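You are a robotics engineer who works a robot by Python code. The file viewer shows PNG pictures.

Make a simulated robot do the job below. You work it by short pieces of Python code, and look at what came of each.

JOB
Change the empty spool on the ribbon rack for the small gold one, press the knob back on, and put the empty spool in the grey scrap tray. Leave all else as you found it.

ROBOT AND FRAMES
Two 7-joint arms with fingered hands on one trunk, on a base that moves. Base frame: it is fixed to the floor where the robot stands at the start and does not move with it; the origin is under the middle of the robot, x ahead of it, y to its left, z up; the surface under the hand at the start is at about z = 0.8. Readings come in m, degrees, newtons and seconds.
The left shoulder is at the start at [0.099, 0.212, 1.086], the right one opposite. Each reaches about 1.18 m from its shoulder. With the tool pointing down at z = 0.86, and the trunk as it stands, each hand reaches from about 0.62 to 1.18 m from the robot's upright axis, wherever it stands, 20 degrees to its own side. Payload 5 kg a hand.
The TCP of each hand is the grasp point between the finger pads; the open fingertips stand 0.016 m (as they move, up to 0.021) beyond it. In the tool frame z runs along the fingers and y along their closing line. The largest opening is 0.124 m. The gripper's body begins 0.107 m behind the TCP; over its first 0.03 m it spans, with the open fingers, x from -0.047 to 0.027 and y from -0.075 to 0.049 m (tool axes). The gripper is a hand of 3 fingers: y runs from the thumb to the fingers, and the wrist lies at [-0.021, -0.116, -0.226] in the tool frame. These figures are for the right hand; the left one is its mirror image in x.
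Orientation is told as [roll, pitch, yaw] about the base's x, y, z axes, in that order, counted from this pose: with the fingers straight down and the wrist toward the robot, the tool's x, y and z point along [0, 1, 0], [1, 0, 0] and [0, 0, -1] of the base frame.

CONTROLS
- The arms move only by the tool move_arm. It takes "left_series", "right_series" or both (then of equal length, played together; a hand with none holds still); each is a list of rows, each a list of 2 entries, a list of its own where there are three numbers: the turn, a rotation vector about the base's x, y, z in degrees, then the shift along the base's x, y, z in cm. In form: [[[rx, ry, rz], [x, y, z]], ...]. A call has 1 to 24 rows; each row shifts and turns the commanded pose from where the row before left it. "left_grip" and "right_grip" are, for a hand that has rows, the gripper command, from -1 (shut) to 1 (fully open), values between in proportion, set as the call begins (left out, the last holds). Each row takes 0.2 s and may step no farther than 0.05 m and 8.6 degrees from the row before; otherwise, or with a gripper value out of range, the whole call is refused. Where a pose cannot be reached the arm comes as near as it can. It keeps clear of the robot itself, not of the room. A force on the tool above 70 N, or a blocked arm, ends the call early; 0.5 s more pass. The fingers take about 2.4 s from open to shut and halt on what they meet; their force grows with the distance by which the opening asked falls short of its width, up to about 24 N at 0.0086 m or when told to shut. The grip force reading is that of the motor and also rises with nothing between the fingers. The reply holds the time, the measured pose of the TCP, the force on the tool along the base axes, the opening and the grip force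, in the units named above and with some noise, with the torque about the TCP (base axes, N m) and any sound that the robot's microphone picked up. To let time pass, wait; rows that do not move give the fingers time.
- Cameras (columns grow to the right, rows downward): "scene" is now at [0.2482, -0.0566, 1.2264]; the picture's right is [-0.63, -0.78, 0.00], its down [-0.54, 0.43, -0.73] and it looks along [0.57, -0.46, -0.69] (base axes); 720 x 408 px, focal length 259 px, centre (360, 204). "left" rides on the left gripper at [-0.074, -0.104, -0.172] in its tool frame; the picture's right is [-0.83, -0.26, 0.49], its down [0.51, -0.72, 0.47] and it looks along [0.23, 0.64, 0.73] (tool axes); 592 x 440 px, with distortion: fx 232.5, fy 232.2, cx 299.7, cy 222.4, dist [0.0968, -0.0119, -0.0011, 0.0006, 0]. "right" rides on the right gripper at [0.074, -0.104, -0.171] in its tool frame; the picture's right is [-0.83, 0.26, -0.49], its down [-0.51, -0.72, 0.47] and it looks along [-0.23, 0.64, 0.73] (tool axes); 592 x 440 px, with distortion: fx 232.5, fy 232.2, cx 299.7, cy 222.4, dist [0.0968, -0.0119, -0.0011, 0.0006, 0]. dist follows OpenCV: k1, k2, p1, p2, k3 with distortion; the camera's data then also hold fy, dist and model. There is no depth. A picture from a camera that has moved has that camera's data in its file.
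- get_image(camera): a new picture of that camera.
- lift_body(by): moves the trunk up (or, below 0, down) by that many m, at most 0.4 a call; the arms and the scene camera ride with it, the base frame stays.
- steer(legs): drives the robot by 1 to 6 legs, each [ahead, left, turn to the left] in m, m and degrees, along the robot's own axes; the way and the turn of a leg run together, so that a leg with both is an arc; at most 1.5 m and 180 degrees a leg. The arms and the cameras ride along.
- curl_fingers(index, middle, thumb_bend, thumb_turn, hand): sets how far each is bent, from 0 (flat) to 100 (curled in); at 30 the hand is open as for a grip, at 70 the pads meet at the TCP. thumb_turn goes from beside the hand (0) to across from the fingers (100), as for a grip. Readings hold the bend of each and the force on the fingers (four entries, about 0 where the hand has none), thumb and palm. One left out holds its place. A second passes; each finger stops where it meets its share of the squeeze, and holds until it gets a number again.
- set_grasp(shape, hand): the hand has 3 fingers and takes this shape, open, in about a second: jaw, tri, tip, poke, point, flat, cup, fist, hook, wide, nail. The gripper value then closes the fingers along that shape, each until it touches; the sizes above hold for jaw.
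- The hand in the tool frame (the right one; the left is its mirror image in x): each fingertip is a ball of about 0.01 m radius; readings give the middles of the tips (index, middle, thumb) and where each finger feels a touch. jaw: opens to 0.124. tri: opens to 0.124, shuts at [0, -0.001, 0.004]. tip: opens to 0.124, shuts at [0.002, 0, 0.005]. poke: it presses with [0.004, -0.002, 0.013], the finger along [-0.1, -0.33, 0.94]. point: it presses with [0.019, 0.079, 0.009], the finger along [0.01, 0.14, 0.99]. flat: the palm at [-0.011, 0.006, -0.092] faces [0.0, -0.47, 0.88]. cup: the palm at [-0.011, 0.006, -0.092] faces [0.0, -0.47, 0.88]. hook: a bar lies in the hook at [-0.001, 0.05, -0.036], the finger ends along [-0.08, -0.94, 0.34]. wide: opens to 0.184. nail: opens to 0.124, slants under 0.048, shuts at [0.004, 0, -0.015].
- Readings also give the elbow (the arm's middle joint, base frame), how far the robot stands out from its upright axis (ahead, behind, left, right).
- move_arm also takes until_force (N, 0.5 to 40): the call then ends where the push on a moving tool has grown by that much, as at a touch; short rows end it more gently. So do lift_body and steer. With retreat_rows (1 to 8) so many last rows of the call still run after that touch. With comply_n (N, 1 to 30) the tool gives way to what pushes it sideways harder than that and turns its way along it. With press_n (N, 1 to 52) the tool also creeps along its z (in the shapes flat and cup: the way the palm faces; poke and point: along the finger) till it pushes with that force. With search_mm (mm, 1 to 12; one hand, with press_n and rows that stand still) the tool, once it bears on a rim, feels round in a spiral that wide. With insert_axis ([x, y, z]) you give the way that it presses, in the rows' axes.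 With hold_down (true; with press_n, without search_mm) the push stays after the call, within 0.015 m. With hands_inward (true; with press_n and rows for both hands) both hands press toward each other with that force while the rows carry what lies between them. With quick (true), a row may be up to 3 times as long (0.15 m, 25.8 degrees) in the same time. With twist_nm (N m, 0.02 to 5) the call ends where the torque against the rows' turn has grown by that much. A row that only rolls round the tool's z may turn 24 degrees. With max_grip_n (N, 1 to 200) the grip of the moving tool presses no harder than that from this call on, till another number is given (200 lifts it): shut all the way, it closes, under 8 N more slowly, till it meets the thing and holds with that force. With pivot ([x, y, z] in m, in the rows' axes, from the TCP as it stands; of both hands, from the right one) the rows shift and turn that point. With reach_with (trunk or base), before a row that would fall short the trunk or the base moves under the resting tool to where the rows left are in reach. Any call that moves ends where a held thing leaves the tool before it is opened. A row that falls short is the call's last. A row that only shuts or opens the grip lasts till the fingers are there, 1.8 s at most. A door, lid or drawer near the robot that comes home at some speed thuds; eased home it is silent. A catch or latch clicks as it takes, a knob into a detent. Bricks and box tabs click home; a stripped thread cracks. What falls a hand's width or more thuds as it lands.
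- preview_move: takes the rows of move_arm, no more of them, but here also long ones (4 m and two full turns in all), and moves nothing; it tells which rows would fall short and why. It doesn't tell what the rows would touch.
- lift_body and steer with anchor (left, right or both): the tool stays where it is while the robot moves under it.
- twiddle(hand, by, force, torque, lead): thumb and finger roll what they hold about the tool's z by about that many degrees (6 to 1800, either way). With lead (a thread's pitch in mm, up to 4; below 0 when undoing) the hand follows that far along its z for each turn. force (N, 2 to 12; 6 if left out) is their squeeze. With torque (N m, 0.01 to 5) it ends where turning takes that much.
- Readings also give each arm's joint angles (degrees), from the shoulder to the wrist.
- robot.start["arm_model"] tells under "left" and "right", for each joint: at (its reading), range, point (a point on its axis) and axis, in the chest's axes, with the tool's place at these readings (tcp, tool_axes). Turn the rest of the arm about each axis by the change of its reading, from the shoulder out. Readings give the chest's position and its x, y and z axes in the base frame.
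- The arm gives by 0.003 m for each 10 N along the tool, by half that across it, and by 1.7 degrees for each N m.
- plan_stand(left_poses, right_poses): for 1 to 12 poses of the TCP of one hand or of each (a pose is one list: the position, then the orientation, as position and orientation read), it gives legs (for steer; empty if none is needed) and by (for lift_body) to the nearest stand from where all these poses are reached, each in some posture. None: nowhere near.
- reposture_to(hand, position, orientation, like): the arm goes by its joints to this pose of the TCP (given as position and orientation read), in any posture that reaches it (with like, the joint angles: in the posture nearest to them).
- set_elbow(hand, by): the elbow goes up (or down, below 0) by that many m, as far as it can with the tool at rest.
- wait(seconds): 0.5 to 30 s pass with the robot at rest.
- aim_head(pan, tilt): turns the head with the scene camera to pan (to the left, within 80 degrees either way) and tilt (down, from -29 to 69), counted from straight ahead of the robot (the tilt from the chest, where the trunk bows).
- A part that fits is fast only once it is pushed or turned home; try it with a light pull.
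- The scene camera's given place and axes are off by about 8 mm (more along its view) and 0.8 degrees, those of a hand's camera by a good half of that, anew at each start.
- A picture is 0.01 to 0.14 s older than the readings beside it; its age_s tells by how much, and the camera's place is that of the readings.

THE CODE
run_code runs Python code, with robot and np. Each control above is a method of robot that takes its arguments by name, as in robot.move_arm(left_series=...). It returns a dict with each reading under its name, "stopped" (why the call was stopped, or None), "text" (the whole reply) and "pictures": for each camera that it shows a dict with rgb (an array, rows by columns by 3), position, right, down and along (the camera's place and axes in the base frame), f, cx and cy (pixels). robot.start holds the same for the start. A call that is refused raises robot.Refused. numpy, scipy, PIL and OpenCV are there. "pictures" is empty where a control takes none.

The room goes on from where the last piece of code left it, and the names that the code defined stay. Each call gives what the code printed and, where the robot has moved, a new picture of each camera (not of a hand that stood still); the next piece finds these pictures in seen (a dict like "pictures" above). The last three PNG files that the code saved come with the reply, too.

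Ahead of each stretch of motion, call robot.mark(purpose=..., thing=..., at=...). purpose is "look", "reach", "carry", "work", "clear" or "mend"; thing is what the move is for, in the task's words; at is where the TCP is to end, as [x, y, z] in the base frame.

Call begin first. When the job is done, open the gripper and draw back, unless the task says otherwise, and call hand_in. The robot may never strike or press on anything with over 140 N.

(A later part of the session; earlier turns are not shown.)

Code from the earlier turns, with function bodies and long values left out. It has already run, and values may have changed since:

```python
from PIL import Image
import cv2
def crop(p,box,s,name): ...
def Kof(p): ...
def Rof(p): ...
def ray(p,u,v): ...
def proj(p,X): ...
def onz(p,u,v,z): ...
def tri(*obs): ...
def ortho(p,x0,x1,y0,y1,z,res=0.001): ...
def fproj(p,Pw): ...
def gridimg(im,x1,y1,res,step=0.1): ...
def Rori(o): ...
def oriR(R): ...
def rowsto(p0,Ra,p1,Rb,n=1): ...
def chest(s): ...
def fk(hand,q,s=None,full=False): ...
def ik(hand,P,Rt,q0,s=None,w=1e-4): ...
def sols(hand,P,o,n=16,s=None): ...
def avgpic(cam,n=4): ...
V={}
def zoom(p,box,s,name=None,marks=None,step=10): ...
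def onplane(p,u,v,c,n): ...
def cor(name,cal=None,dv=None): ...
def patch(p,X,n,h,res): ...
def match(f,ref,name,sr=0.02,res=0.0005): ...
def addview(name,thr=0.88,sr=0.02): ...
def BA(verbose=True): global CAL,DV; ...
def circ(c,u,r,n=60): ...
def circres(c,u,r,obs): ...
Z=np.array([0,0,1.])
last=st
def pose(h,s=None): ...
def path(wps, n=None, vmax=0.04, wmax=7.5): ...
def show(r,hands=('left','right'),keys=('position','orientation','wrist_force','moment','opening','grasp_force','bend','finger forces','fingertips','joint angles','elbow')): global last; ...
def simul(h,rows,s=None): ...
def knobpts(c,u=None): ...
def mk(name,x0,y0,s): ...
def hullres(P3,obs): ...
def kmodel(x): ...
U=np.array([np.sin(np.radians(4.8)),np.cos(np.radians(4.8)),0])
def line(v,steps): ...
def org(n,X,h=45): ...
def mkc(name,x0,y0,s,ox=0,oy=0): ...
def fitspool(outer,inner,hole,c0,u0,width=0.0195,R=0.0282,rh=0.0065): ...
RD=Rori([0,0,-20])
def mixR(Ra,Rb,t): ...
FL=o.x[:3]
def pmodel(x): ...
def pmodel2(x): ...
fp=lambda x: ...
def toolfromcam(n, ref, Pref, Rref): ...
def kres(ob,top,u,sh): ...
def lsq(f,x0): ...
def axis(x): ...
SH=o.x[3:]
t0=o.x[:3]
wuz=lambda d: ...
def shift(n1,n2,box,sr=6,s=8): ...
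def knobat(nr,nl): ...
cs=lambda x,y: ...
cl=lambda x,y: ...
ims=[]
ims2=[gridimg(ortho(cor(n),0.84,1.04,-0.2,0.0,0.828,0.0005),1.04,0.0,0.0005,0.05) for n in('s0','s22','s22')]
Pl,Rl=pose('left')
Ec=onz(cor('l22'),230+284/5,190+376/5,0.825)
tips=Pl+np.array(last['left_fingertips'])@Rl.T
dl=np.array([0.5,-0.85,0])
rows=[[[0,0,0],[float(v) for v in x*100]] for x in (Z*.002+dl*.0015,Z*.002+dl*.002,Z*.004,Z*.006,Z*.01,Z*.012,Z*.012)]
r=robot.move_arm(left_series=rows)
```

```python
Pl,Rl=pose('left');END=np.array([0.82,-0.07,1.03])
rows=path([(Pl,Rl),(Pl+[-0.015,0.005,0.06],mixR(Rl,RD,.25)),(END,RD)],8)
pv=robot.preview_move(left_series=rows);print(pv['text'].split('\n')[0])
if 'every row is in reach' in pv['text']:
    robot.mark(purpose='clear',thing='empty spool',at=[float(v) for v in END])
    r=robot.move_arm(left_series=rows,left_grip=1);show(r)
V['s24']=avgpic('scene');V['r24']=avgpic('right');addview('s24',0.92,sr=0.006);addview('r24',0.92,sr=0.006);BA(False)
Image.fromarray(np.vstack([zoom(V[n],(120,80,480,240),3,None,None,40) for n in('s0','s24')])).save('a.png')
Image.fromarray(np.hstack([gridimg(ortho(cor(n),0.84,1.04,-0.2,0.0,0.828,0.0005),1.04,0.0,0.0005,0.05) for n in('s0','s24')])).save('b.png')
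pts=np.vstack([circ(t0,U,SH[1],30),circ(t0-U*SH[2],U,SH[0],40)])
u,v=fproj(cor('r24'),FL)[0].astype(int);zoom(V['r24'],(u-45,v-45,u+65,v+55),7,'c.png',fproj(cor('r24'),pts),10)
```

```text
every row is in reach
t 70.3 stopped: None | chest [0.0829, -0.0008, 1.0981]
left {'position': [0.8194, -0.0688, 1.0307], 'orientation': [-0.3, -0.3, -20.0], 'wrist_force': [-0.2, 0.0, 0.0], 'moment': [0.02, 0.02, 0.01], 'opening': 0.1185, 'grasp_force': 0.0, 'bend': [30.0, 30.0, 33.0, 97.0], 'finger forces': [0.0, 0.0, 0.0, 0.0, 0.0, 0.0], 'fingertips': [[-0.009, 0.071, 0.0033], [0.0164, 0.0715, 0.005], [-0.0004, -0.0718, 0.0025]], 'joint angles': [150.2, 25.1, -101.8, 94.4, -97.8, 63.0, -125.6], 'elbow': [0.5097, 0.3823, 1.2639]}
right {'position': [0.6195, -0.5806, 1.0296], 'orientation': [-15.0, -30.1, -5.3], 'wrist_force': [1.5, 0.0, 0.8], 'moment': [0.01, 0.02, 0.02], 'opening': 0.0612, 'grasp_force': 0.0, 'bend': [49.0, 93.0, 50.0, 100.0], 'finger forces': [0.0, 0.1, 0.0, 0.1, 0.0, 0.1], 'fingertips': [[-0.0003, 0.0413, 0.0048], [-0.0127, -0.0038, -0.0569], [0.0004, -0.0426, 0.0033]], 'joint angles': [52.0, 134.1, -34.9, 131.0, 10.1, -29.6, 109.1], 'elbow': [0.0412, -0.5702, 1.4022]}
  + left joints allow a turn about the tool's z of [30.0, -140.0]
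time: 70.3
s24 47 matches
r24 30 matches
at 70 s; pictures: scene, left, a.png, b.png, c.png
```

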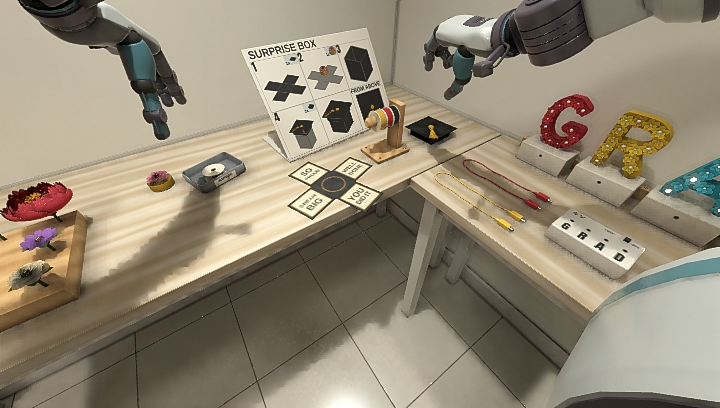

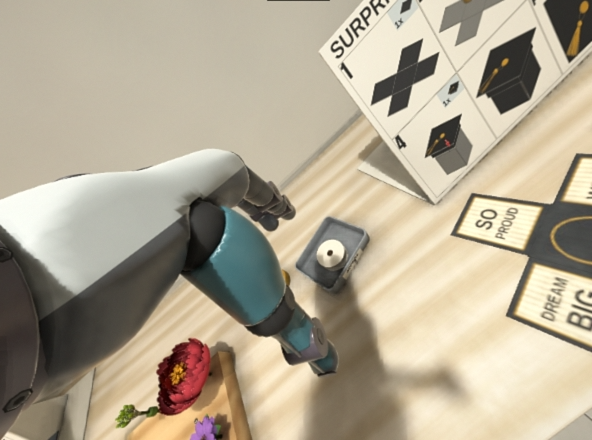

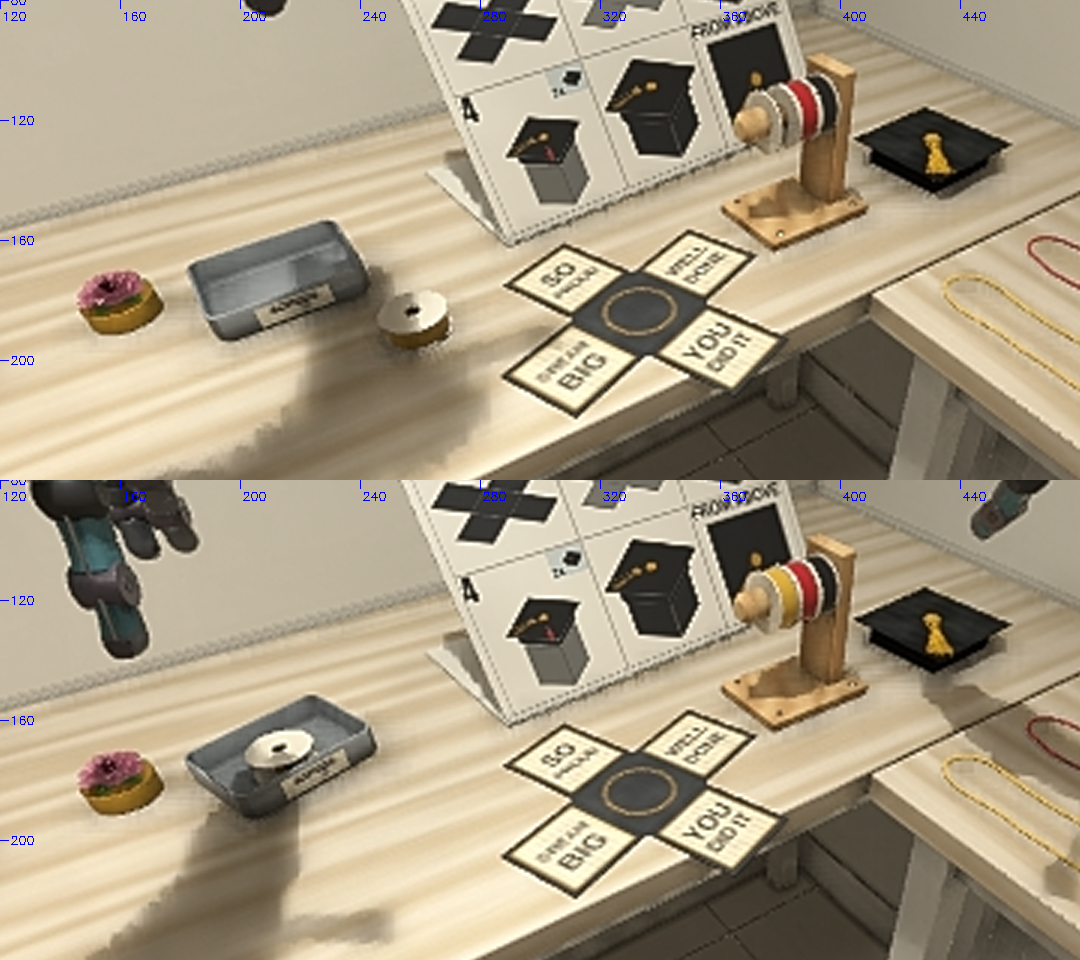

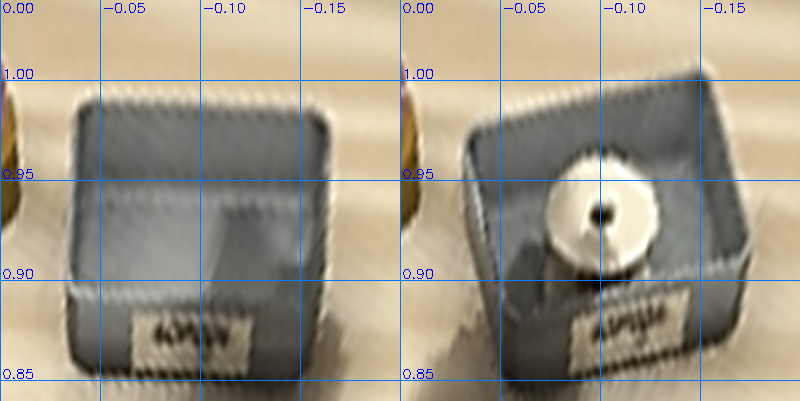

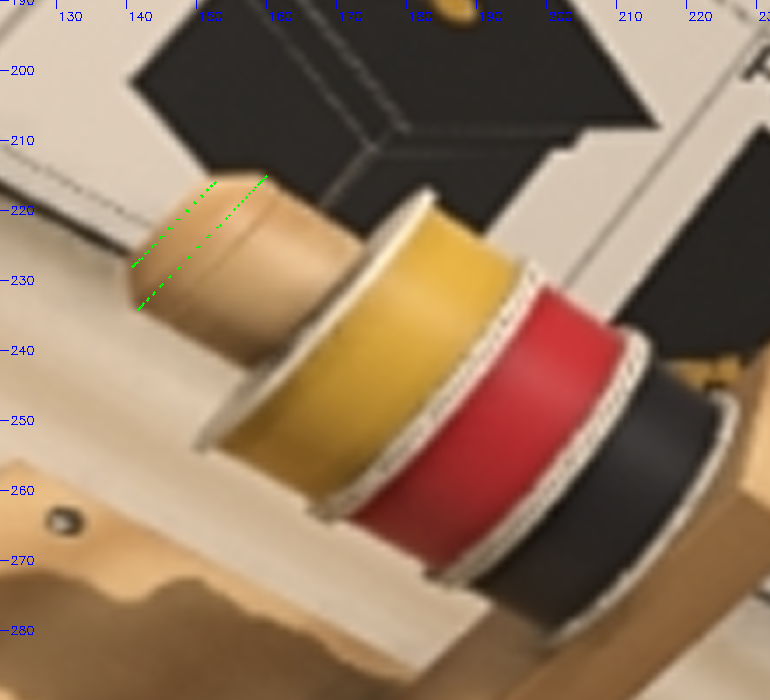

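```python
robot.mark(purpose='clear',thing='knob',at=last['right_position'])
r=robot.move_arm(right_series=[[[0,0,0],[0,0,0]]],right_grip=1);show(r,keys=('position','opening','wrist_force'))
```

```text
t 75.5 stopped: None | chest [0.0832, -0.001, 1.098]
left {'position': [0.8193, -0.0705, 1.031], 'opening': 0.1185, 'wrist_force': [0.0, 0.6, 0.8]}
right {'position': [0.6197, -0.5808, 1.0294], 'opening': 0.1138, 'wrist_force': [-0.2, -0.7, -0.3]}
  + left_mean force [-0.04, -0.05, 0.01]
  + right_mean force [0.0, 0.01, -0.16]
  + right joints allow a turn about the tool's z of [120.0, -360.0]
time: 75.5
at 76 s; pictures: scene, right
```

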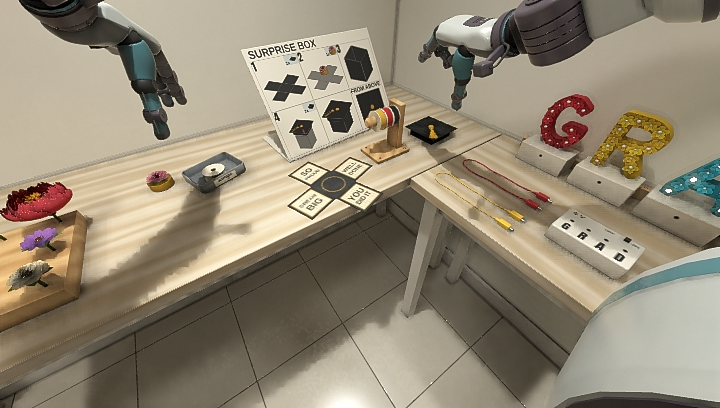

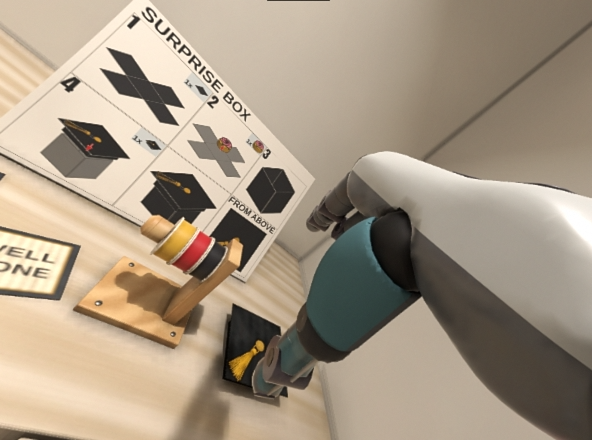

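Request:
hand_in()

```text
Handed in.
```

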